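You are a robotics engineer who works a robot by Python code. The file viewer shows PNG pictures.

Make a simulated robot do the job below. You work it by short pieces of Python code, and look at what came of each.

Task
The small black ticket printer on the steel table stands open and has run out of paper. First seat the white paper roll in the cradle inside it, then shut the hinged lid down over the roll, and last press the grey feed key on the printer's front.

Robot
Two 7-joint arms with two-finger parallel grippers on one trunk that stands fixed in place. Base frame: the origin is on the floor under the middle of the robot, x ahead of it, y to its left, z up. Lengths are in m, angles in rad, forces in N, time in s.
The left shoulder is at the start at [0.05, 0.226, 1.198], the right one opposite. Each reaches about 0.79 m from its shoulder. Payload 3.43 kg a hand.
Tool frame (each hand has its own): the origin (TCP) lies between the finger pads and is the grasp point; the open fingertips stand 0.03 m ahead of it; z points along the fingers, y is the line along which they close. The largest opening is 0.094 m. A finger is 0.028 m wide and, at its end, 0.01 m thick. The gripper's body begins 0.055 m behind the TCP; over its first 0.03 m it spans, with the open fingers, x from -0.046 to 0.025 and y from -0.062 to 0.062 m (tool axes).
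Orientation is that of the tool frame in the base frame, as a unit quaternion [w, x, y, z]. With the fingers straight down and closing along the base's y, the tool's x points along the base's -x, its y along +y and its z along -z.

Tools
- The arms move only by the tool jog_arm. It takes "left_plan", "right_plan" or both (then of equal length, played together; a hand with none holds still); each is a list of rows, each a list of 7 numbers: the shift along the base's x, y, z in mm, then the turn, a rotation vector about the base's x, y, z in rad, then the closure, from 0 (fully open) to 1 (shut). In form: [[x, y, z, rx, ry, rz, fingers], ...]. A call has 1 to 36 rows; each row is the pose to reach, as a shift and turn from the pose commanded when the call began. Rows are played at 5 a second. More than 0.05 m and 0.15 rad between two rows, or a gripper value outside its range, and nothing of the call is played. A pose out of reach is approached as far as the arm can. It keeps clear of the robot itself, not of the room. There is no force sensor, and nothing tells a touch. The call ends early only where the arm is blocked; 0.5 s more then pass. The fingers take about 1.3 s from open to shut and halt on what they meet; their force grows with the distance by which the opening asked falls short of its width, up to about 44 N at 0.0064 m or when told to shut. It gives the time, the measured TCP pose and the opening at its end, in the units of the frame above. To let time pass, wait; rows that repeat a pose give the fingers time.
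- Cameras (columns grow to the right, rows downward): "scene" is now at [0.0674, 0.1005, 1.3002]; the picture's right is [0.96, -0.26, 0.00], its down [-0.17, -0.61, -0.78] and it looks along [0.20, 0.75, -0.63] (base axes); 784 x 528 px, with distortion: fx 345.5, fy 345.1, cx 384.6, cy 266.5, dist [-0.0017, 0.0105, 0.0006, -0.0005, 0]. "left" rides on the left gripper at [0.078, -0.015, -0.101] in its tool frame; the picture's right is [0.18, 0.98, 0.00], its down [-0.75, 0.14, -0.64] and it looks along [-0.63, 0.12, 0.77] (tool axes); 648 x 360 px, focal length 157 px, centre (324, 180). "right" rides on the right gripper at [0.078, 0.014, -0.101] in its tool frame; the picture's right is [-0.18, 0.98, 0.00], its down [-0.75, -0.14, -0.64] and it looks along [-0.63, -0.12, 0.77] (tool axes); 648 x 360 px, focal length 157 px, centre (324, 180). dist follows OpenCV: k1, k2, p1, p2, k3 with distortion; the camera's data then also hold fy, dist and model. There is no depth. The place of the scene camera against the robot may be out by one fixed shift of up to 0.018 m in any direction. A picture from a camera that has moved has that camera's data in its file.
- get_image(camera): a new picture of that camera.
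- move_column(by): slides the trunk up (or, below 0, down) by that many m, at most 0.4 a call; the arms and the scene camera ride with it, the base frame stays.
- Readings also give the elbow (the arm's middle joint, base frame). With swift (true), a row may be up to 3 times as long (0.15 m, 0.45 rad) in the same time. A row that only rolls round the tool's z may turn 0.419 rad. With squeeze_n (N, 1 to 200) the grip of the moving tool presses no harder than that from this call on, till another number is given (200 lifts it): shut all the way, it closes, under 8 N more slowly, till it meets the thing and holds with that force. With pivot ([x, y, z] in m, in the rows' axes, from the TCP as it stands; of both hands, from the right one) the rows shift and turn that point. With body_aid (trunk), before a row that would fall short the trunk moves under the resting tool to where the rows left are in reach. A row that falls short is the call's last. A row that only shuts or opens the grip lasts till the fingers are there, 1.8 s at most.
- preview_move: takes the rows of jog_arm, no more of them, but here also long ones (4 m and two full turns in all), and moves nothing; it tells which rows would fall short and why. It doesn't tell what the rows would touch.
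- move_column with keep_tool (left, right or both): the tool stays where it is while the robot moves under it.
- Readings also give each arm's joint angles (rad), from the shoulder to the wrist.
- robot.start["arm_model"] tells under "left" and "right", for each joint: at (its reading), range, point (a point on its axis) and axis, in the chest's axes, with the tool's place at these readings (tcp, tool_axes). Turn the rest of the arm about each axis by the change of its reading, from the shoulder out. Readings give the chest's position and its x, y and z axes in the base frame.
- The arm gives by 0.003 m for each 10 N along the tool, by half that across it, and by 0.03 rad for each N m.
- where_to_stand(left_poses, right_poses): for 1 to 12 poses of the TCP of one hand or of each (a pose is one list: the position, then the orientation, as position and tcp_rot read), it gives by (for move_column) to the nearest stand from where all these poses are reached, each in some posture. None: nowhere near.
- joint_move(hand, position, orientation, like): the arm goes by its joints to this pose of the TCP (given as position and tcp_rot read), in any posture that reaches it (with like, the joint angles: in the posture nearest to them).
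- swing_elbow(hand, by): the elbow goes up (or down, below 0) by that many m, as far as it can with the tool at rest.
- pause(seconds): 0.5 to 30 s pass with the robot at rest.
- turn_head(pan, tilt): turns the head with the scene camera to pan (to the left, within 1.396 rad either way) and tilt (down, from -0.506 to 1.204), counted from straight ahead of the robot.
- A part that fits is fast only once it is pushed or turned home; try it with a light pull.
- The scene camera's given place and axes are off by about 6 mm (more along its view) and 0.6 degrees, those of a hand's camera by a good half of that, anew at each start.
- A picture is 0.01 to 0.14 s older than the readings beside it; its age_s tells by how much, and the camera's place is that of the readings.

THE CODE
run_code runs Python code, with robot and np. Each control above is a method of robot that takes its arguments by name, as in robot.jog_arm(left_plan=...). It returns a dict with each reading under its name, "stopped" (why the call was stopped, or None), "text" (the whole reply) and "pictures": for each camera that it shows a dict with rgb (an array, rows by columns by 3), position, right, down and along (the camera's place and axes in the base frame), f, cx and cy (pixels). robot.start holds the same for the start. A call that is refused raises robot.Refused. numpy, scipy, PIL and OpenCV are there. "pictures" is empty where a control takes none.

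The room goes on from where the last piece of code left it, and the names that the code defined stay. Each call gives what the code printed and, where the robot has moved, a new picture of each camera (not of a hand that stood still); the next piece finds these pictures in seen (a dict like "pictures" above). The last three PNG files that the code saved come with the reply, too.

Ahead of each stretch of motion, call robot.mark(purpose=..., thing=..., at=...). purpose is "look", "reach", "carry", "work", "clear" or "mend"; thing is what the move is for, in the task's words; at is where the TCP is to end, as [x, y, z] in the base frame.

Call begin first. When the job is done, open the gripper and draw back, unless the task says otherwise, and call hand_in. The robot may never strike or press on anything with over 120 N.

Request:
begin()

```text
The code runs in /workdir/runs/start0.
time: 0.0
left_position: [0.2679, 0.3112, 1.1679]
left_tcp_rot: [0.0, -0.001, 1.0, 0.0]
left_gripper_width: 0.094
left_joint angles: [0.138, 1.923, 0.372, 2.292, -0.967, 1.695, -2.339]
left_elbow: [0.0551, 0.5059, 1.3111]
right_position: [0.2829, 0.0223, 1.2524]
right_tcp_rot: [-0.001, 0.0, 1.0, 0.001]
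right_gripper_width: 0.094
right_joint angles: [2.255, 0.204, -1.435, 1.726, -0.859, 1.705, -1.522]
right_elbow: [0.282, -0.267, 1.3893]
trunk travel left (down, up): [-0.225, 0.042]
chest position: [0.0006, -0.0002, 1.1973]
chest axes: [[1.0, 0.0004, 0.0], [-0.0004, 1.0, 0.0], [0.0, 0.0, 1.0]]
head pan, tilt: [1.304, 0.681]
at 0 s; pictures: scene, right, left
```

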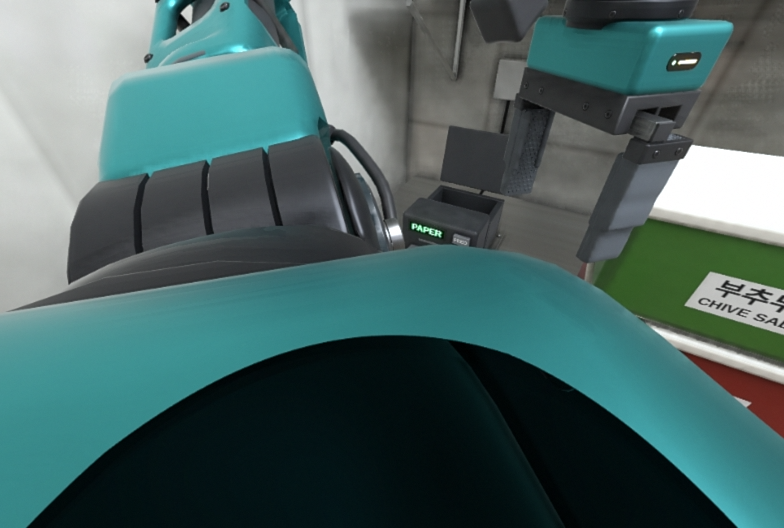

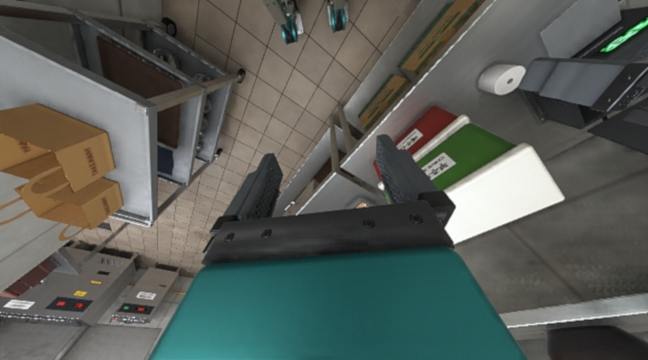

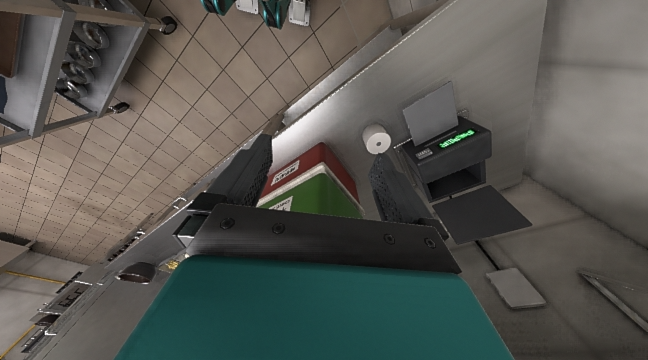

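```python
import pprint, cv2
from PIL import Image
s=robot.start
for k,v in s.items():
    if k not in('pictures',): 
        print(k, v)
for c,p in s['pictures'].items():
    print(c,{k:(v if k!='rgb' else v.shape) for k,v in p.items()})
def up(p,name,box=None,sc=3):
    im=Image.fromarray(p['rgb'])
    if box: im=im.crop(box)
    im=im.resize((int(im.width*sc),int(im.height*sc)),Image.LANCZOS); im.save(name)
P=s['pictures']
up(P['scene'],'a.png',(360,90,560,280),5)
up(P['left'],'b.png',(330,50,570,280),5)
up(P['right'],'c.png',(440,0,648,180),5)
```

```text
stopped None
text time: 0.0
left_position: [0.2679, 0.3112, 1.1679]
left_tcp_rot: [0.0, -0.001, 1.0, 0.0]
left_gripper_width: 0.094
left_joint angles: [0.138, 1.923, 0.372, 2.292, -0.967, 1.695, -2.339]
left_elbow: [0.0551, 0.5059, 1.3111]
right_position: [0.2829, 0.0223, 1.2524]
right_tcp_rot: [-0.001, 0.0, 1.0, 0.001]
right_gripper_width: 0.094
right_joint angles: [2.255, 0.204, -1.435, 1.726, -0.859, 1.705, -1.522]
right_elbow: [0.282, -0.267, 1.3893]
trunk travel left (down, up): [-0.225, 0.042]
chest position: [0.0006, -0.0002, 1.1973]
chest axes: [[1.0, 0.0004, 0.0], [-0.0004, 1.0, 0.0], [0.0, 0.0, 1.0]]
head pan, tilt: [1.304, 0.681]
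time 0.0
left_position [0.2679, 0.3112, 1.1679]
left_tcp_rot [0.0, -0.001, 1.0, 0.0]
left_gripper_width 0.094
left_joint angles [0.138, 1.923, 0.372, 2.292, -0.967, 1.695, -2.339]
left_elbow [0.0551, 0.5059, 1.3111]
right_position [0.2829, 0.0223, 1.2524]
right_tcp_rot [-0.001, 0.0, 1.0, 0.001]
right_gripper_width 0.094
right_joint angles [2.255, 0.204, -1.435, 1.726, -0.859, 1.705, -1.522]
right_elbow [0.282, -0.267, 1.3893]
trunk travel left (down, up) [-0.225, 0.042]
chest position [0.0006, -0.0002, 1.1973]
chest axes [[1.0, 0.0004, 0.0], [-0.0004, 1.0, 0.0], [0.0, 0.0, 1.0]]
head pan, tilt [1.304, 0.681]
arm_model {'left': {'at': [0.13806, 1.923, 0.37141, 2.29092, -0.96639, 1.69541, -2.33892], 'range': [[-1.15192, 2.96706], [-0.40143, 2.56563], [-2.56563, 2.56563], [0.03491, 2.51327], [-2.86234, 2.86234], [-2.00713, 2.00713], [-3.00197, 3.00197]], 'point': [[0.05, 0.1612, 0.0], [0.05, 0.2256, 0.0], [0.0457, 0.3112, 0.0311], [0.0531, 0.5083, 0.1131], [0.1288, 0.4536, 0.1361], [0.2668, 0.3111, 0.1611], [0.2668, 0.3111, 0.1061]], 'axis': [[0.0, -1.0, 0.0], [0.9905, 0.0, 0.1377], [0.0475, -0.9386, -0.3417], [0.4798, 0.3215, -0.8163], [-0.6899, 0.7131, -0.1247], [0.7187, 0.6953, 0.0002], [-0.0004, 0.0001, 1.0]], 'slides': [False, False, False, False, False, False, False], 'tcp': [0.2668, 0.3111, -0.0289], 'tool_axes': [[-1.0, -0.0008, -0.0004], [-0.0008, 1.0, -0.0001], [0.0004, -0.0001, -1.0]]}, 'right': {'at': [2.25531, 0.20473, -1.43431, 1.72613, -0.8587, 1.70484, -1.5221], 'range': [[-1.15192, 2.96706], [-0.40143, 2.56563], [-2.56563, 2.56563], [0.03491, 2.51327], [-2.86234, 2.86234], [-2.00713, 2.00713], [-3.00197, 3.00197]], 'point': [[0.05, -0.1612, 0.0], [0.05, -0.2256, 0.0], [0.1191, -0.2441, 0.0564], [0.2819, -0.268, 0.1927], [0.2925, -0.1759, 0.2183], [0.2829, 0.022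, 0.2451], [0.2829, 0.022, 0.1901]], 'axis': [[0.0, -1.0, 0.0], [0.6322, 0.0, -0.7748], [0.7586, -0.2033, 0.619], [-0.6478, -0.1332, 0.7501], [-0.0482, 0.9898, 0.1342], [-0.9988, -0.0486, -0.0001], [0.0, 0.0006, -1.0]], 'slides': [False, False, False, False, False, False, False], 'tcp': [0.2829, 0.0221, 0.0551], 'tool_axes': [[-1.0, 0.0001, 0.0], [0.0001, 1.0, 0.0006], [0.0, 0.0006, -1.0]]}}
scene {'position': array([0.0674, 0.1005, 1.3002]), 'right': array([ 0.9647, -0.2634,  0.    ]), 'down': array([-0.1659, -0.6076, -0.7767]), 'along': array([ 0.2046,  0.7493, -0.6299]), 'f': 345.5, 'cx': 384.6, 'cy': 266.5, 'fy': 345.1, 'dist': array([-0.0017,  0.0105,  0.0006, -0.0005,  0.    ]), 'model': 'radial', 'age_s': 0.04, 'rgb': (528, 784, 3)}
right {'position': array([0.2054, 0.0361, 1.3543]), 'right': array([0.1846, 0.9829, 0.0018]), 'down': array([ 0.7547, -0.1429,  0.6404]), 'along': array([ 0.6296, -0.1169, -0.7681]), 'f': 156.7, 'cx': 324.0, 'cy': 180.0, 'age_s': 0.015, 'rgb': (360, 648, 3)}
left {'position': array([0.1892, 0.2964, 1.2696]), 'right': array([-1.854e-01,  9.827e-01, -4.000e-04]), 'down': array([0.753 , 0.1423, 0.6425]), 'along': array([ 0.6314,  0.1187, -0.7663]), 'f': 156.7, 'cx': 324.0, 'cy': 180.0, 'age_s': 0.027, 'rgb': (360, 648, 3)}
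at 0 s; pictures: a.png, b.png, c.png
```

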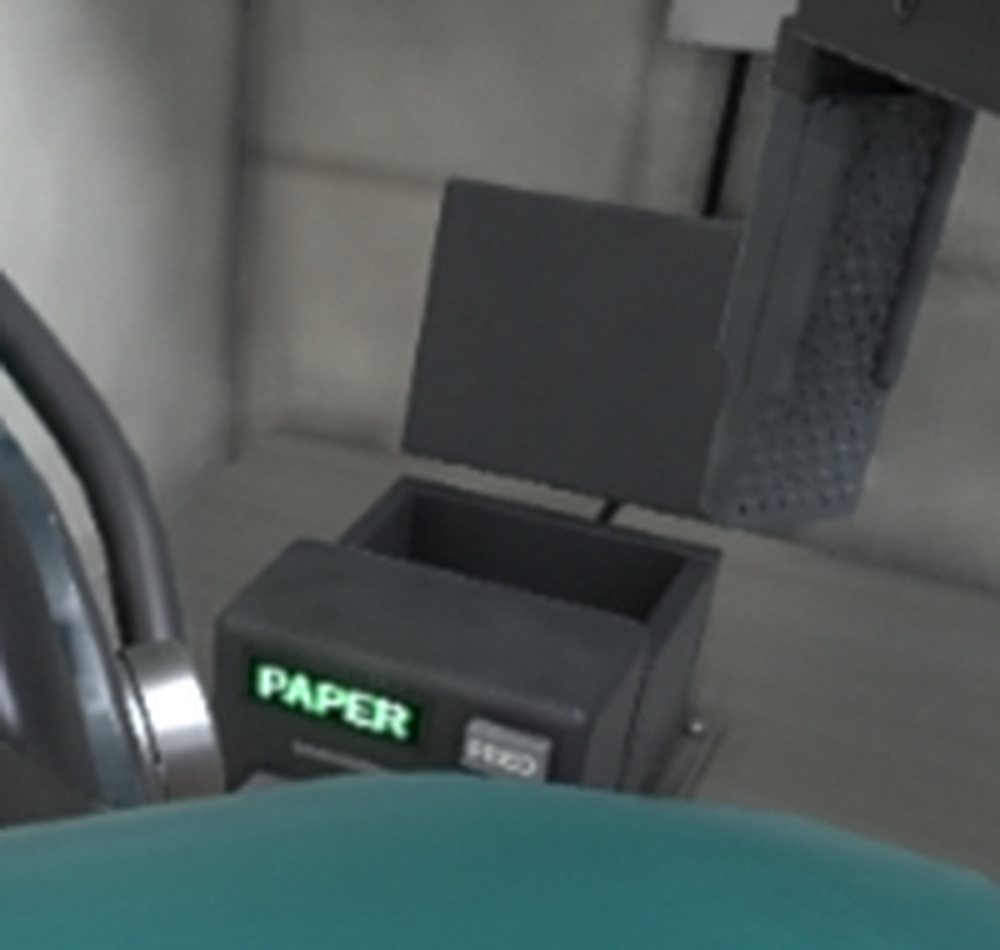

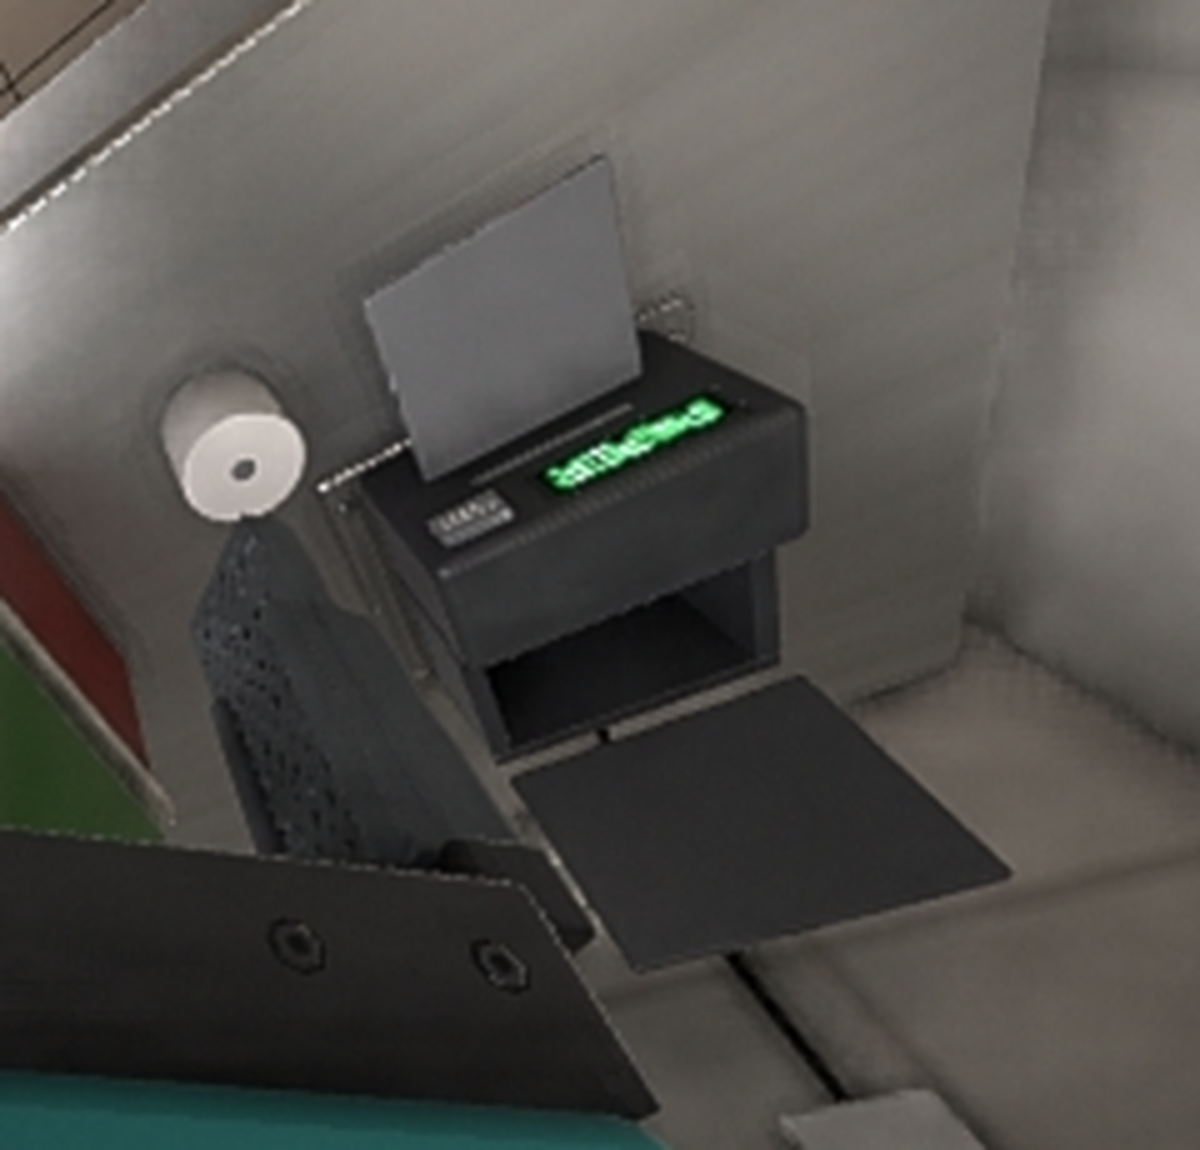

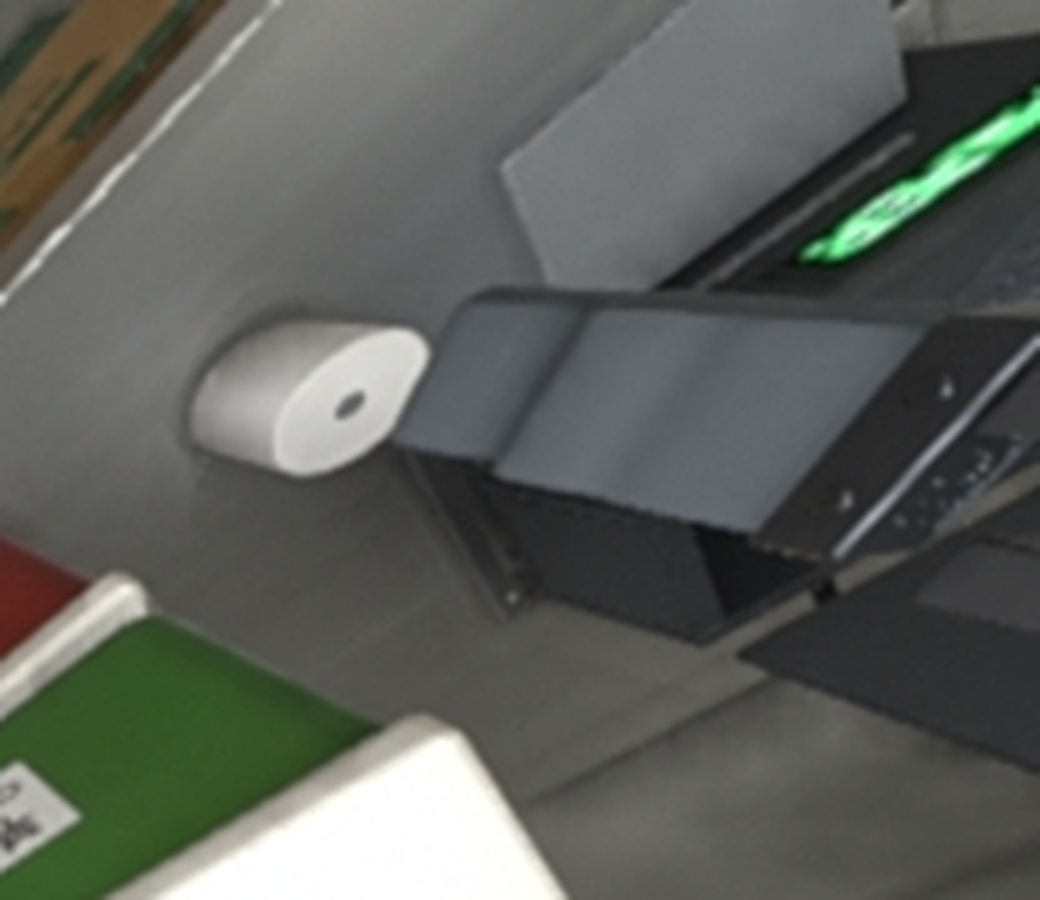

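```python
from scipy.spatial.transform import Rotation as Rot
np.set_printoptions(precision=4,suppress=True)
def ray(p,u,v):
    fy=p.get('fy',p['f'])
    x=(u-p['cx'])/p['f']; y=(v-p['cy'])/fy
    if 'dist' in p and p['dist'] is not None:
        K=np.array([[p['f'],0,p['cx']],[0,fy,p['cy']],[0,0,1]])
        x,y=cv2.undistortPoints(np.array([[[u,v]]],float),K,np.array(p['dist']))[0,0]
    d=x*np.array(p['right'])+y*np.array(p['down'])+np.array(p['along'])
    return np.array(p['position']),d/np.linalg.norm(d)
def proj(p,X):
    X=np.atleast_2d(X)-np.array(p['position'])
    z=X@np.array(p['along']); x=X@np.array(p['right'])/z; y=X@np.array(p['down'])/z
    if 'dist' in p and p['dist'] is not None:
        k1,k2,p1,p2,k3=p['dist']; r2=x*x+y*y; c=1+k1*r2+k2*r2*r2+k3*r2**3
        x,y=x*c+2*p1*x*y+p2*(r2+2*x*x), y*c+p1*(r2+2*y*y)+2*p2*x*y
    return np.stack([x*p['f']+p['cx'],y*p.get('fy',p['f'])+p['cy']],-1)
def tri(*obs):
    A=np.zeros((3,3));b=np.zeros(3);R=[]
    for p,u,v in obs:
        o,d=ray(p,u,v);M=np.eye(3)-np.outer(d,d);A+=M;b+=M@o;R.append((o,M))
    X=np.linalg.solve(A,b)
    return X,[round(float(np.linalg.norm(M@(X-o))),4) for o,M in R]
def onz(p,u,v,z):
    o,d=ray(p,u,v);return o+d*(z-o[2])/d[2]
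S0,L0,R0=P['scene'],P['left'],P['right']
a=lambda x,y:(S0,360+x/5-.5,90+y/5-.5)
b=lambda x,y:(L0,330+x/5-.5,50+y/5-.5)
c=lambda x,y:(R0,440+x/5-.5,0+y/5-.5)
print('roll top',tri(b(244,468),c(350,405)))
print('tray near right',tri(b(364,300),c(500,165)))
print('tray far left',tri(b(640,375),c(906,95)))
print('back right top',tri(b(502,763),c(705,644),a(722,550)),tri(b(502,763),c(705,644)))
print('back left top',tri(b(780,660),a(403,477)))
print('lid low right',tri(b(511,780),c(738,655)))
print('lid low left',tri(b(803,675),a(403,450)))
print('lid top left',tri(b(1012,874),a(448,180)))
print('front top right',tri(b(445,572),a(582,715)))
print('front top left',tri(b(800,405),a(218,618)))
print('front block back left',tri(b(808,535),a(295,540)))
print('key',tri(b(470,515),a(505,757)))
print('screw back right',tri(c(512,597),a(697,727)))
print('paper R',tri(b(555,478),a(410,725),c(805,255)))
```

```text
roll top (array([0.3421, 0.4621, 0.914 ]), [0.0018, 0.0018])
tray near right (array([0.2604, 0.4858, 0.9041]), [0.0019, 0.0019])
tray far left (array([0.2662, 0.6252, 0.9096]), [0.0021, 0.0021])
back right top (array([0.4952, 0.6903, 0.9377]), [0.0048, 0.0015, 0.0043]) (array([0.5011, 0.7045, 0.9282]), [0.0021, 0.0021])
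back left top (array([0.3764, 0.7645, 0.9536]), [0.0024, 0.0024])
lid low right (array([0.4995, 0.7003, 0.9449]), [0.0024, 0.0024])
lid low left (array([0.3753, 0.7653, 0.9665]), [0.0024, 0.0024])
lid top left (array([0.3737, 0.7446, 1.0892]), [0.0014, 0.0014])
front top right (array([0.3529, 0.5491, 0.9658]), [0.0028, 0.0028])
front top left (array([0.251 , 0.6418, 0.9679]), [0.0005, 0.0005])
front block back left (array([0.3039, 0.7034, 0.9622]), [0.0008, 0.0008])
key (array([0.3324, 0.5604, 0.9442]), [0.0025, 0.0025])
screw back right (array([0.4917, 0.6665, 0.8619]), [0.0017, 0.0017])
paper R (array([0.3102, 0.5922, 0.9401]), [0.0029, 0.0016, 0.0014])
at 0 s; pictures: none, as the robot has not moved
```

```python
robot.mark(purpose="look",thing="paper roll and ticket printer",at=[0.2679,0.3112,1.1679])
r=robot.turn_head(pan=0.72,tilt=0.68)
print(r['text'])
```

```text
time: 1.4
left_position: [0.268, 0.311, 1.1679]
left_tcp_rot: [0.0, 0.0, 1.0, 0.0]
left_gripper_width: 0.094
left_joint angles: [0.138, 1.923, 0.372, 2.292, -0.967, 1.695, -2.339]
left_elbow: [0.0551, 0.5059, 1.3111]
right_position: [0.2829, 0.0222, 1.2524]
right_tcp_rot: [-0.001, 0.0, 1.0, 0.001]
right_gripper_width: 0.094
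right_joint angles: [2.255, 0.204, -1.435, 1.726, -0.859, 1.705, -1.522]
right_elbow: [0.282, -0.267, 1.3893]
trunk travel left (down, up): [-0.225, 0.042]
chest position: [0.0006, -0.0002, 1.1973]
chest axes: [[1.0, 0.0, 0.0], [0.0, 1.0, 0.0], [0.0, 0.0, 1.0]]
head pan, tilt: [0.723, 0.682]
at 1 s; pictures: scene
```

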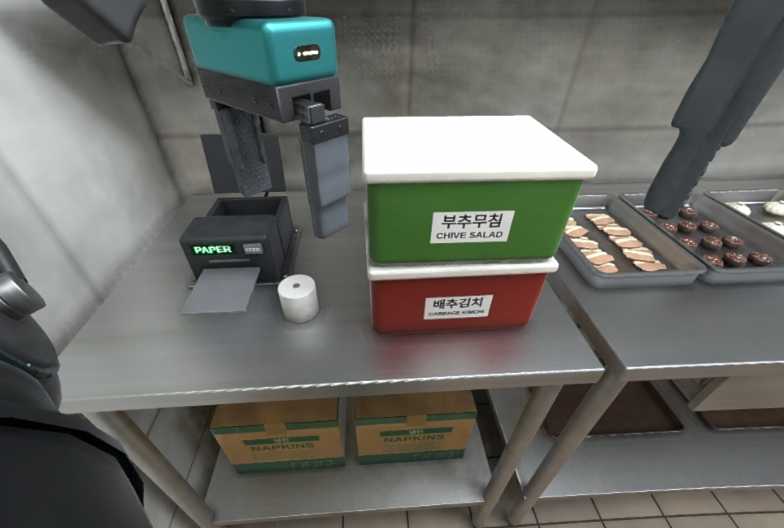

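```python
S1=seen['scene']
print({k:v for k,v in S1.items() if k!='rgb'})
def upg(p,name,box,sc,g=0.6):
    im=Image.fromarray((255*(p['rgb']/255.)**g).astype(np.uint8)).crop(box)
    im=im.resize((int(im.width*sc),int(im.height*sc)),Image.BICUBIC); im.save(name)
upg(S1,'a.png',(170,120,340,335),6,0.7)
L1=robot.get_image(camera='left')['pictures']['left']
R1=robot.get_image(camera='right')['pictures']['right']
upg(L1,'b.png',(350,70,550,255),6,0.7)
upg(R1,'c.png',(460,0,648,160),6,0.7)
```

```text
{'position': array([0.1181, 0.0688, 1.3002]), 'right': array([ 0.661 , -0.7504,  0.    ]), 'down': array([-0.4728, -0.4164, -0.7766]), 'along': array([ 0.5827,  0.5133, -0.63  ]), 'f': 345.5, 'cx': 384.6, 'cy': 266.5, 'fy': 345.1, 'dist': array([-0.0017,  0.0105,  0.0006, -0.0005,  0.    ]), 'model': 'radial', 'age_s': 0.032}
at 1 s; pictures: a.png, b.png, c.png
```

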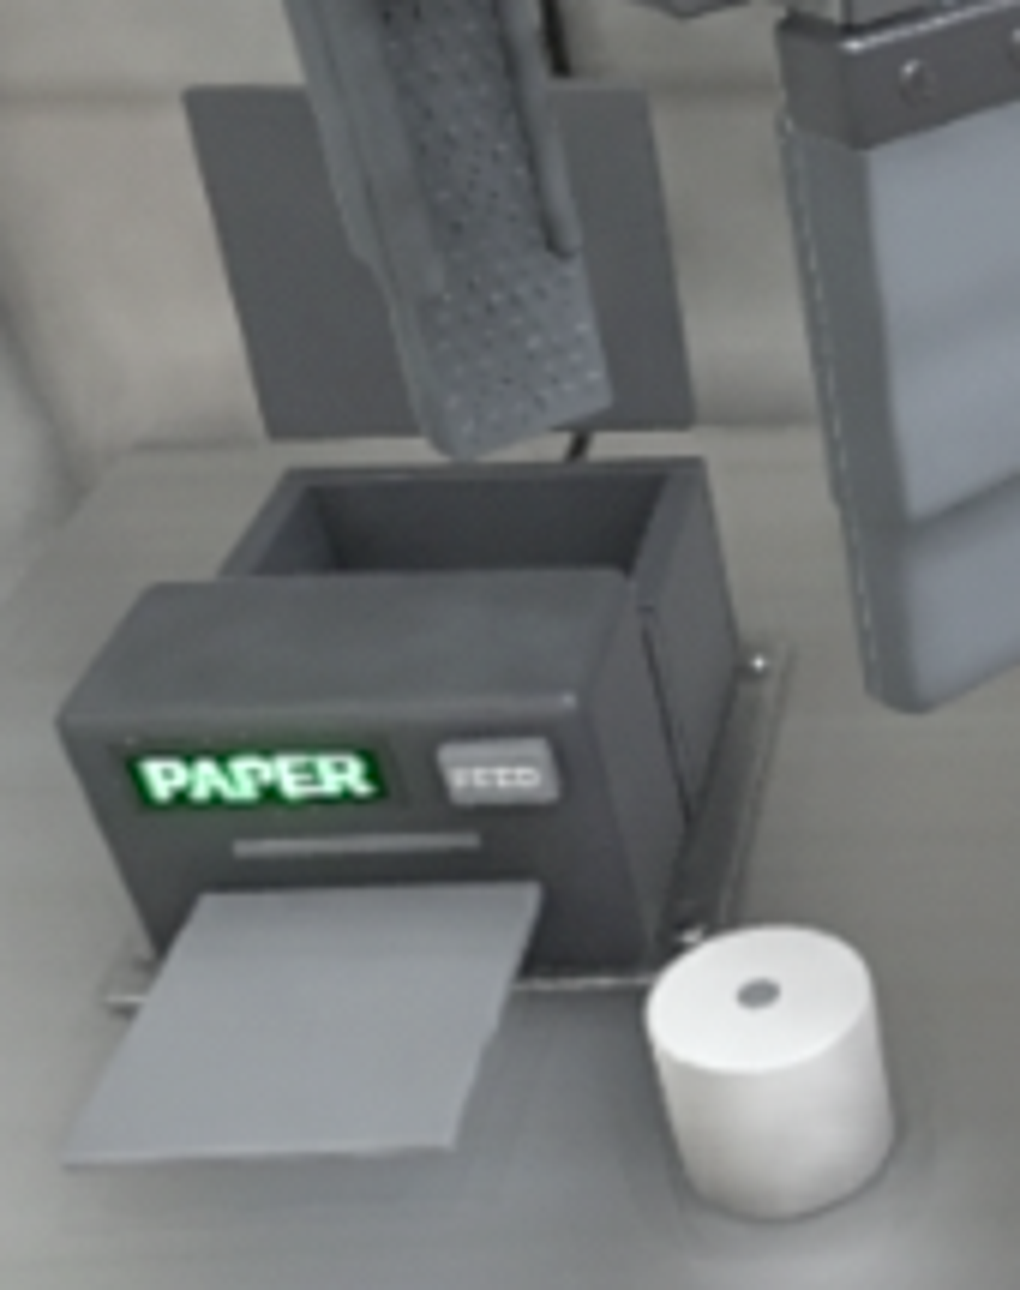

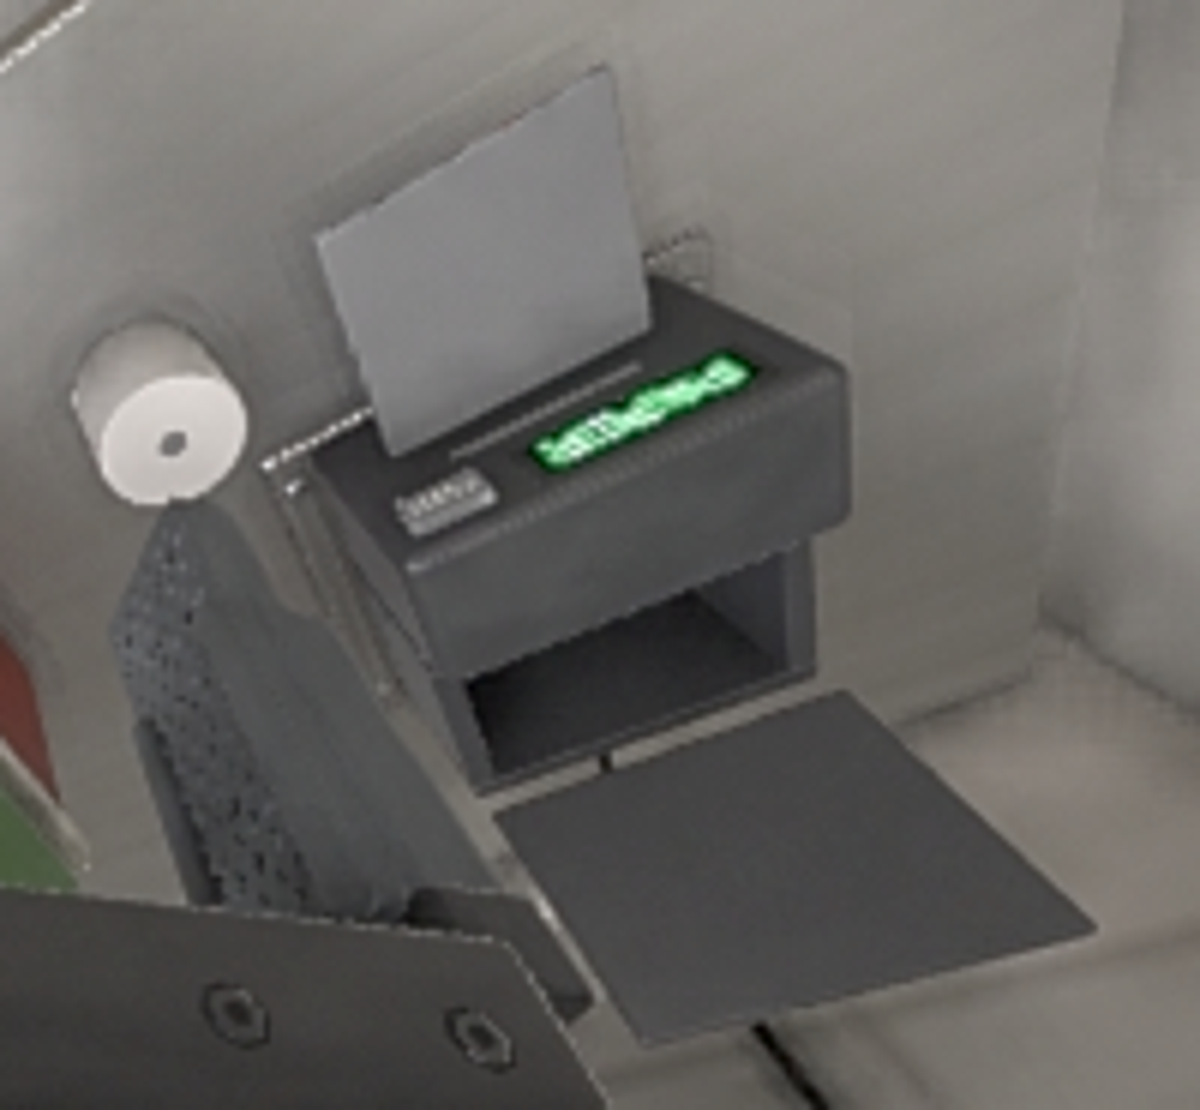

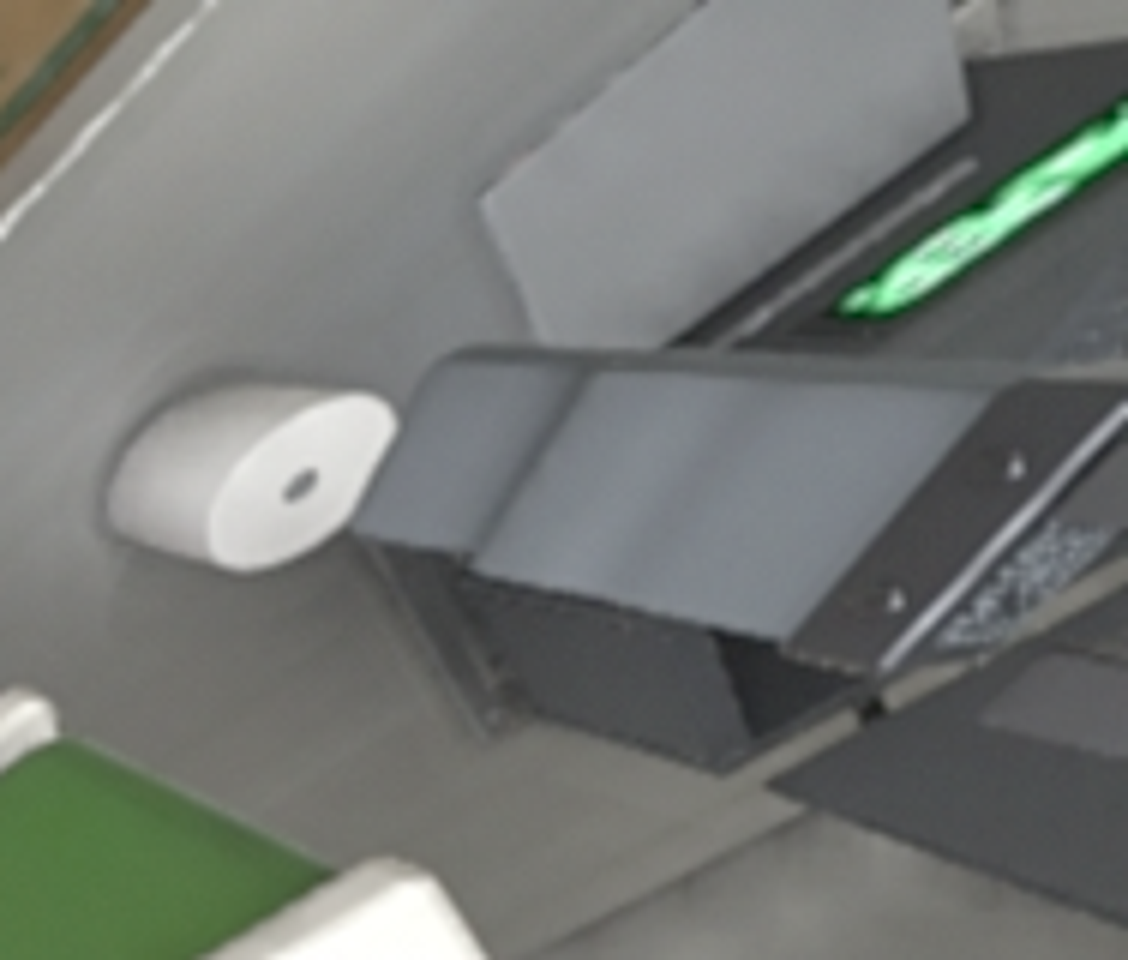

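```python
from scipy.optimize import least_squares
def mk(p,cam,x0,y0,sc): return lambda x,y:(p,cam,x0+x/sc-.5,y0+y/sc-.5)
s1=mk(S1,'scene',170,120,6); l1=mk(L1,'left',350,70,6); r1=mk(R1,'right',460,0,6); s0=mk(S0,'scene',360,90,5)
OBS={
'lidTL':[s1(185,90),l1(1099,929),s0(448,180)],
'lidTR':[s1(648,87),l1(645,1047)],
'lidLL':[s1(270,441),l1(846,689),s0(403,450)],
'lidLR':[s1(695,428),l1(494,818),r1(765,785)],
'bL':[s1(287,467),l1(817,674),s0(403,477)],
'bR':[s1(703,457),l1(480,797),r1(722,773),s0(722,550)],
'biL':[s1(307,487),l1(785,665),s0(412,500)],
'biR':[s1(667,476),l1(500,770),r1(752,738),s0(688,558)],
'trFL':[s1(203,892),l1(650,326),r1(971,117)],
'trFR':[s1(543,882),l1(391,457)],
'trNL':[s1(65,1165),l1(608,66)],
'trNR':[s1(452,1145),l1(315,239),r1(481,203)],
'key':[s1(497,777),l1(445,497),s0(505,757)],
'roll':[s1(758,994),l1(174,443),r1(300,485)],
'slL':[s1(236,850),l1(641,365),r1(975,162),s0(295,747)],
'slR':[s1(480,841),l1(451,455)],
'scBR':[s1(759,663),r1(492,717),s0(697,727)],
'scFR':[s1(692,935),l1(293,487)],
'fTL':[s1(58,716),l1(848,370),s0(218,618)],
'fTR':[s1(580,703),l1(412,568),s0(585,715)],
'fBL':[s1(148,585),l1(850,527),s0(295,540)],
}
par0=dict(ox=0.30,oy=0.595,th=-0.74,Wl=.07,vl=.2,zl=.96,vu=.2,zu=1.08,Wb=.07,vb=.2,zb=.95,Wi=.06,vi=.19,
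 tL=-.04,tR=.04,tv=0,tz=.905,tvn=-.1,tzn=.905,ku=.04,kv=-.004,kz=.944,rx=.342,ry=.462,rz=.914,sL=-.03,sR=.03,sz=.92,
 scu=.08,scvB=.19,scvF=0,scz=.862,Wf=.07,zf=.966,vf=.08)
def frame(q):
    U=np.array([np.cos(q['th']),np.sin(q['th']),0]);V=np.array([-U[1],U[0],0]);O=np.array([q['ox'],q['oy'],0])
    return O,U,V
def pts(q):
    O,U,V=frame(q);f=lambda u,v,z:O+u*U+v*V+np.array([0,0,z])
    return dict(lidTL=f(-q['Wl'],q['vu'],q['zu']),lidTR=f(q['Wl'],q['vu'],q['zu']),lidLL=f(-q['Wl'],q['vl'],q['zl']),lidLR=f(q['Wl'],q['vl'],q['zl']),
    bL=f(-q['Wb'],q['vb'],q['zb']),bR=f(q['Wb'],q['vb'],q['zb']),biL=f(-q['Wi'],q['vi'],q['zb']),biR=f(q['Wi'],q['vi'],q['zb']),
    trFL=f(q['tL'],q['tv'],q['tz']),trFR=f(q['tR'],q['tv'],q['tz']),trNL=f(q['tL'],q['tvn'],q['tzn']),trNR=f(q['tR'],q['tvn'],q['tzn']),
    key=f(q['ku'],q['kv'],q['kz']),roll=np.array([q['rx'],q['ry'],q['rz']]),slL=f(q['sL'],0,q['sz']),slR=f(q['sR'],0,q['sz']),
    scBR=f(q['scu'],q['scvB'],q['scz']),scFR=f(q['scu'],q['scvF'],q['scz']),fTL=f(-q['Wf'],0,q['zf']),fTR=f(q['Wf'],0,q['zf']),fBL=f(-q['Wf'],q['vf'],q['zf']))
def corr(p,cam,ce):
    e=ce[cam];M=np.stack([p['right'],p['down'],p['along']],1)
    M2=M@Rot.from_rotvec(e[3:6]).as_matrix()
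    d=dict(p);d['position']=np.array(p['position'])+M@e[:3]+(e[6:9] if cam=='scene' else 0)
    d['right'],d['down'],d['along']=M2.T
    return d
SIG={'scene':np.array([.003,.003,.006,.007,.007,.007,.008,.008,.008]),'left':np.array([.002,.002,.0035,.004,.004,.004]),'right':np.array([.002,.002,.0035,.004,.004,.004])}
def fit(par0,OBS,pts,extra=None,verbose=True):
    keys=list(par0);n=len(keys)
    def unp(x): return dict(zip(keys,x[:n])),{'scene':x[n:n+9],'left':x[n+9:n+15],'right':x[n+15:n+21]}
    def res(x):
        q,ce=unp(x);X=pts(q);r=[];cache={}
        for k,os in OBS.items():
            w=0.4 if k in('fTL','fTR','fBL') else 1
            for p,cam,u,v in os:
                if id(p) not in cache: cache[id(p)]=corr(p,cam,ce)
                r+=list(w*(proj(cache[id(p)],X[k])[0]-[u,v])/0.4)
        for c in ce: r+=list(ce[c]/SIG[c])
        if extra: r+=list(extra(q,ce))
        return np.array(r)
    x0=np.r_[[par0[k] for k in keys],np.zeros(21)]
    so=least_squares(res,x0,loss='soft_l1',f_scale=2,x_scale=0.01)
    q,ce=unp(so.x);sd=np.sqrt(np.diag(np.linalg.pinv(so.jac.T@so.jac)))
    if verbose:
        print('rms',np.sqrt(np.mean(so.fun**2)))
        print('; '.join(f'{k} {q[k]:.4f}±{sd[i]:.4f}' for i,k in enumerate(keys)))
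        print(ce)
    return q,ce
q,ce=fit(par0,OBS,pts)
O,U,V=frame(q);print(O,U,V)
```

```text
rms 0.7226033196245084
ox 0.3047±0.0033; oy 0.6026±0.0060; th -0.7814±0.0049; Wl 0.0741±0.0011; vl 0.1886±0.0034; zl 0.9563±0.0056; vu 0.2103±0.0038; zu 1.0695±0.0043; Wb 0.0736±0.0011; vb 0.1934±0.0034; zb 0.9412±0.0057; Wi 0.0624±0.0009; vi 0.1787±0.0032; tL -0.0485±0.0015; tR 0.0497±0.0014; tv -0.0046±0.0023; tz 0.9037±0.0061; tvn -0.1115±0.0026; tzn 0.9010±0.0060; ku 0.0476±0.0015; kv -0.0087±0.0036; kz 0.9455±0.0060; rx 0.3424±0.0033; ry 0.4633±0.0042; rz 0.9141±0.0058; sL -0.0371±0.0010; sR 0.0332±0.0010; sz 0.9162±0.0060; scu 0.0841±0.0017; scvB 0.1785±0.0051; scvF 0.0171±0.0034; scz 0.8622±0.0070; Wf 0.0713±0.0012; zf 0.9646±0.0055; vf 0.0726±0.0027
{'scene': array([ 0.0001, -0.0001,  0.0047,  0.006 ,  0.0009, -0.0041, -0.    ,
        0.0044, -0.0043]), 'left': array([-0.0001,  0.0015,  0.0001,  0.0016,  0.    ,  0.0077]), 'right': array([-0.0006, -0.0012, -0.0004, -0.0042,  0.0032, -0.0046])}
[0.3047 0.6026 0.    ] [ 0.71   -0.7042  0.    ] [0.7042 0.71   0.    ]
at 1 s; pictures: none, as the robot has not moved
```

```python
def toP(X): X=np.asarray(X)-O; return np.array([X@U,X@V,X[2]])
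def fromP(u,v,z): return O+u*U+v*V+np.array([0,0,z])
S1c=corr(S1,'scene',ce);L1c=corr(L1,'left',ce);R1c=corr(R1,'right',ce)
print('roll',toP([q['rx'],q['ry'],q['rz']]))
# roll radius
for nm,pc,f,ps in (('S',S1c,s1,[(647,1010),(873,985),(760,1072),(775,926)]),('L',L1c,l1,[(100,462),(247,420),(185,375),(150,505)]),('R',R1c,r1,[(208,535),(360,393),(245,570)])):
    print(nm,[round(np.linalg.norm(onz(pc,*f(*x)[2:],q['rz'])[:2]-[q['rx'],q['ry']]),4) for x in ps])
for z in (.85,.855,.86):
    print(z,'bottom',[round(np.linalg.norm(onz(pc,*f(*x)[2:],z)[:2]-[q['rx'],q['ry']]),4) for pc,f,x in((S1c,s1,(785,1217)),(L1c,l1,(140,324)),(R1c,r1,(108,500)))])
zt=.857
for nm,px in dict(tFL=(60,401),tBL=(191,195),tFR=(602,370),wallL=(60,352),redFL=(372,335),redFR=(527,326)).items():
    print(nm,toP(onz(S1c,*px,zt)))
X,e=tri((S1c,364,176),(R1c,526,145));print('box lid FL',toP(X),e)
X,e=tri((S1c,363,118),(R1c,565,198));print('box lid BL',toP(X),e)
print('elbow',toP([0.0551,0.5059,1.3111]),'shoulder',toP([.05,.226,1.198]),'tcp',toP([.268,.311,1.168]))
```

```text
roll [ 0.1249 -0.0724  0.9141]
S [np.float64(0.0298), np.float64(0.0307), np.float64(0.0307), np.float64(0.0296)]
L [np.float64(0.0304), np.float64(0.0293), np.float64(0.0289), np.float64(0.0299)]
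R [np.float64(0.0308), np.float64(0.0302), np.float64(0.0298)]
0.85 bottom [np.float64(0.0228), np.float64(0.0258), np.float64(0.0248)]
0.855 bottom [np.float64(0.0275), np.float64(0.0278), np.float64(0.0281)]
0.86 bottom [np.float64(0.0322), np.float64(0.03), np.float64(0.0316)]
tFL [-0.1763 -0.2226  0.857 ]
tBL [-0.2248  0.3807  0.857 ]
tFR [ 0.5815 -0.2232  0.857 ]
wallL [-0.2299 -0.1386  0.857 ]
redFL [ 0.246  -0.1364  0.857 ]
redFR [ 0.5043 -0.1332  0.857 ]
box lid FL [ 0.2434 -0.1462  1.1326] [0.0019, 0.0019]
box lid BL [0.2449 0.0478 1.1408] [0.0006, 0.0006]
elbow [-0.1091 -0.2444  1.3111] shoulder [ 0.0844 -0.4467  1.198 ] tcp [ 0.1793 -0.2329  1.168 ]
at 1 s; pictures: none, as the robot has not moved
```

```python
from scipy.spatial.transform import Slerp
from scipy.interpolate import PchipInterpolator
Z=np.array([0,0,1.])
def Rq(qw): return Rot.from_quat([qw[1],qw[2],qw[3],qw[0]])
def qR(R): x=R.as_quat(); return [float(x[3]),float(x[0]),float(x[1]),float(x[2])]
def Rxz(x,z):
    z=np.array(z,float);z/=np.linalg.norm(z);x=np.array(x,float);x=x-z*(x@z);x/=np.linalg.norm(x)
    return Rot.from_matrix(np.stack([x,np.cross(z,x),z],1))
cmd={'p':np.array([0.268,0.311,1.1679]),'R':Rq([0,0,1,0]),'g':0.0}
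def path(wps,vmax=0.04,wmax=0.12,n=None,ease=True):
    # wps: list of (p,R,g); smooth path through them
    Ps=np.array([cmd['p']]+[w[0] for w in wps]);Rs=Rot.concatenate([cmd['R']]+[w[1] for w in wps]);G=np.array([cmd['g']]+[w[2] for w in wps])
    d=[max(np.linalg.norm(Ps[i+1]-Ps[i])/vmax,(Rs[i+1]*Rs[i].inv()).magnitude()/wmax,abs(G[i+1]-G[i])/0.2,0.2) for i in range(len(wps))]
    T=np.r_[0,np.cumsum(d)]
    Pp=np.array([toP(x) for x in Ps])
    fp=PchipInterpolator(T,Pp) if len(wps)>1 else (lambda t:Pp[0]+(Pp[1]-Pp[0])*t/T[-1])
    sl=Slerp(T,Rs)
    N=n or int(np.ceil(T[-1]+(1.5 if ease else 0)))
    while True:
        w=np.ones(N)
        if ease and N>=4: w[0]=.55;w[-1]=.35;w[-2]=.75
        ts=np.cumsum(w)/w.sum()*T[-1];ts=np.minimum(ts,T[-1])
        out=[(fromP(*fp(t)),sl(t),float(np.interp(t,T,G))) for t in ts]
        seq=[(cmd['p'],cmd['R'],0)]+out
        if all(np.linalg.norm(seq[i+1][0]-seq[i][0])<0.049 and (seq[i+1][1]*seq[i][1].inv()).magnitude()<0.148 for i in range(N)): return out
        N+=1
def rows(poses): return [[*map(float,(p-cmd['p'])*1000),*map(float,(R*cmd['R'].inv()).as_rotvec()),float(g)] for p,R,g in poses]
def prev(poses):
    r=robot.preview_move(left_plan=rows(poses));print(r['text']);return r
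def go(poses,**kw):
    r=robot.jog_arm(left_plan=rows(poses),**kw)
    if r['stopped']:
        print('STOPPED',r['stopped']);print(r['text'])
        cmd.update(p=np.array(r['left_position']),R=Rq(r['left_tcp_rot']))
    else: cmd.update(p=np.array(poses[-1][0]),R=poses[-1][1],g=poses[-1][2])
    print('t',r['time'],'tcp(P)',toP(r['left_position']),'err',(toP(r['left_position'])-toP(poses[-1][0]))*1000,'rot err',(Rq(r['left_tcp_rot'])*poses[-1][1].inv()).as_rotvec(),'w',r['left_gripper_width'])
    print('joints',r['left_joint angles'],'elbow(P)',toP(r['left_elbow']),'chest',r['chest position'])
    return r
# camera mount in tool frame
Rt=Rq(s['left_tcp_rot']).as_matrix()
CM=dict(pos=Rt.T@(L0['position']-np.array(s['left_position'])),M=Rt.T@np.stack([L0['right'],L0['down'],L0['along']],1));print(CM)
def camat(p,R):
    M=R.as_matrix()@CM['M'];return dict(position=p+R.apply(CM['pos']),right=M[:,0],down=M[:,1],along=M[:,2],f=156.7,cx=324,cy=180)
Rl=Rxz(-U,-Z)
for uu in (0.07,0.04,0.02):
    cc=camat(fromP(uu,0.03,1.08),Rl)
    print(uu,proj(cc,np.array([fromP(a_,b_,z_) for z_ in(.87,.945) for a_ in(-.062,.062) for b_ in (.08,.18)])).round().tolist())
pl=path([(fromP(0.03,0.03,1.08),Rl,0)]);print(len(pl));_=prev(pl)
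```

```text
{'pos': array([ 0.0787, -0.0146, -0.1017]), 'M': array([[ 0.1834, -0.7533, -0.6316],
       [ 0.9831,  0.1408,  0.1174],
       [ 0.0004, -0.6425,  0.7663]])}
0.07 [[378.0, 10.0], [444.0, 28.0], [351.0, 106.0], [401.0, 116.0], [398.0, -5.0], [485.0, 21.0], [358.0, 120.0], [419.0, 132.0]]
0.04 [[370.0, 39.0], [431.0, 55.0], [347.0, 122.0], [394.0, 131.0], [385.0, 36.0], [464.0, 57.0], [352.0, 138.0], [409.0, 149.0]]
0.02 [[365.0, 56.0], [423.0, 70.0], [344.0, 131.0], [390.0, 140.0], [378.0, 58.0], [452.0, 76.0], [349.0, 149.0], [403.0, 159.0]]
10
left hand would fall short: row 5, 6, 7, 8, 9, 10 (row 5: joint 6, 7 at its end (1 is at the shoulder); short by 0.036 m and 0.087 rad; another posture of the arm reaches the last pose; with body_aid the robot looks for a place from which the rows are in reach)
at 1 s; pictures: scene
```

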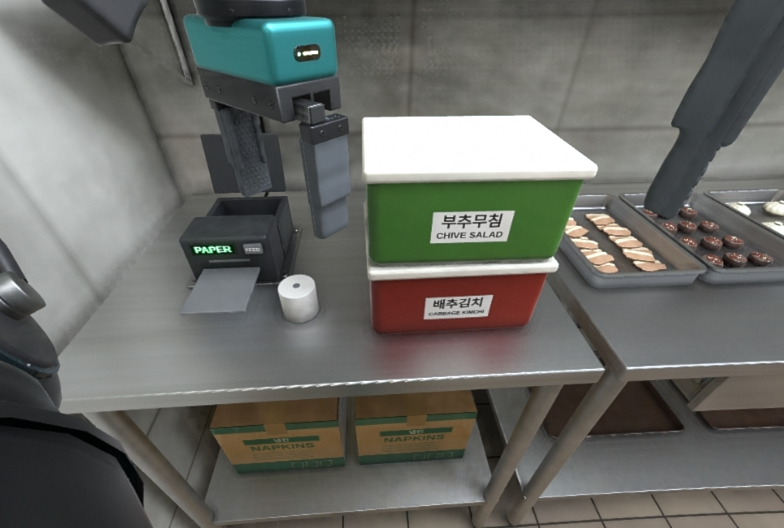

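```python
AM=s['arm_model']['left']
def fk(j,chest=np.array([0.0006,-0.0002,1.1973])):
    R=np.eye(3);t=np.zeros(3);pp=[]
    for i in range(7):
        p=np.array(AM['point'][i]);ax=np.array(AM['axis'][i]);ax/=np.linalg.norm(ax)
        pp.append(R@p+t+chest)
        Ri=Rot.from_rotvec(ax*(j[i]-AM['at'][i])).as_matrix()
        t=t+R@(p-Ri@p);R=R@Ri
    return R@np.array(AM['tcp'])+t+chest,Rot.from_matrix(R@np.array(AM['tool_axes']).T),np.array(pp)
print(fk(s['left_joint angles'])[0], np.linalg.norm(np.diff(np.array(AM['point']),axis=0),axis=1))
Rd=Rxz(-V,-Z)
for tp in ((0.03,0.07,1.08),(0.03,0.09,1.08),(0.04,0.08,1.06)):
    cc=camat(fromP(*tp),Rd)
    cp=toP(cc['position'])
    print(tp,cp,'floor seen from v',0.075+(0.965-0.87)*(0.075-cp[1])/(cp[2]-0.965),proj(cc,np.array([fromP(a_,b_,z_) for z_ in(.87,.945) for a_ in(-.062,.062) for b_ in (.08,.18)])).round().tolist())
    pl=path([(fromP(*tp),Rd,0)]);print(len(pl));_=prev(pl)
```

```text
[0.2673 0.3108 1.1683] [0.0644 0.0912 0.2136 0.0962 0.1999 0.055 ]
(0.03, 0.07, 1.08) [ 0.0446 -0.0087  1.1817] floor seen from v 0.11170649305123645 [[369.0, 120.0], [354.0, 162.0], [306.0, 107.0], [301.0, 153.0], [380.0, 136.0], [359.0, 183.0], [302.0, 122.0], [297.0, 174.0]]
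11
every row is in reach
(0.03, 0.09, 1.08) [0.0446 0.0113 1.1817] floor seen from v 0.10293861118690793 [[373.0, 109.0], [356.0, 155.0], [307.0, 96.0], [302.0, 145.0], [385.0, 124.0], [363.0, 175.0], [303.0, 108.0], [298.0, 165.0]]
11
every row is in reach
(0.04, 0.08, 1.06) [0.0546 0.0013 1.1617] floor seen from v 0.11060903428674607 [[379.0, 119.0], [361.0, 164.0], [312.0, 106.0], [305.0, 155.0], [392.0, 137.0], [368.0, 186.0], [308.0, 121.0], [301.0, 177.0]]
11
every row is in reach
at 1 s; pictures: scene
```

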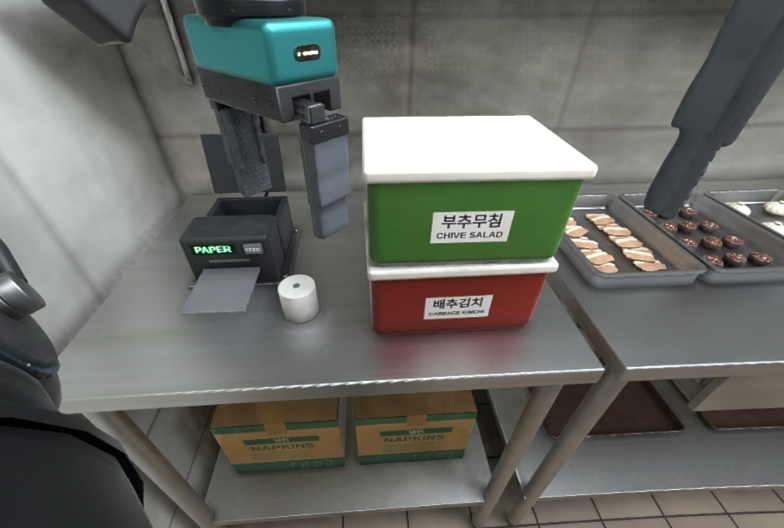

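```python
tp=fromP(0.03,0.09,1.08)
robot.mark(purpose="look",thing="cradle inside the ticket printer",at=tp.tolist())
r=go(path([(tp,Rd,0)]))
L2=robot.get_image(camera='left')['pictures']['left'];S2=robot.get_image(camera='scene')['pictures']['scene']
upg(L2,'a.png',(260,30,430,220),6,0.5)
```

```text
STOPPED stopped in row 11 (left hand): the arm was blocked; the commanded pose is now the measured one
time: 4.0
left_position: [0.3771, 0.6201, 1.0869]
left_tcp_rot: [-0.005, -0.362, 0.932, -0.002]
left_gripper_width: 0.094
left_joint angles: [-0.396, 1.897, 0.222, 1.157, -1.213, 1.531, -2.724]
left_elbow: [0.1041, 0.5098, 1.282]
right_position: [0.2815, 0.0232, 1.2538]
right_tcp_rot: [0.0, 0.0, 1.0, 0.002]
right_gripper_width: 0.094
right_joint angles: [2.255, 0.204, -1.435, 1.728, -0.86, 1.703, -1.522]
right_elbow: [0.2816, -0.2687, 1.3914]
left joints allow a turn about the tool's z of: [0.175, -6.283]
trunk travel left (down, up): [-0.225, 0.041]
chest position: [-0.0009, -0.001, 1.1996]
chest axes: [[1.0, 0.0, 0.0011], [0.0, 1.0, 0.0008], [-0.0011, -0.0008, 1.0]]
head pan, tilt: [0.723, 0.682]
stopped in row 11 (left hand): the arm was blocked; the commanded pose is now the measured one
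t 4.0 tcp(P) [0.0391 0.0634 1.0869] err [  9.1115 -26.5785   6.9   ] rot err [-0.0075  0.0077 -0.0485] w 0.094
joints [-0.396, 1.897, 0.222, 1.157, -1.213, 1.531, -2.724] elbow(P) [-0.077  -0.2071  1.282 ] chest [-0.0009, -0.001, 1.1996]
at 4 s; pictures: scene, left, a.png
```

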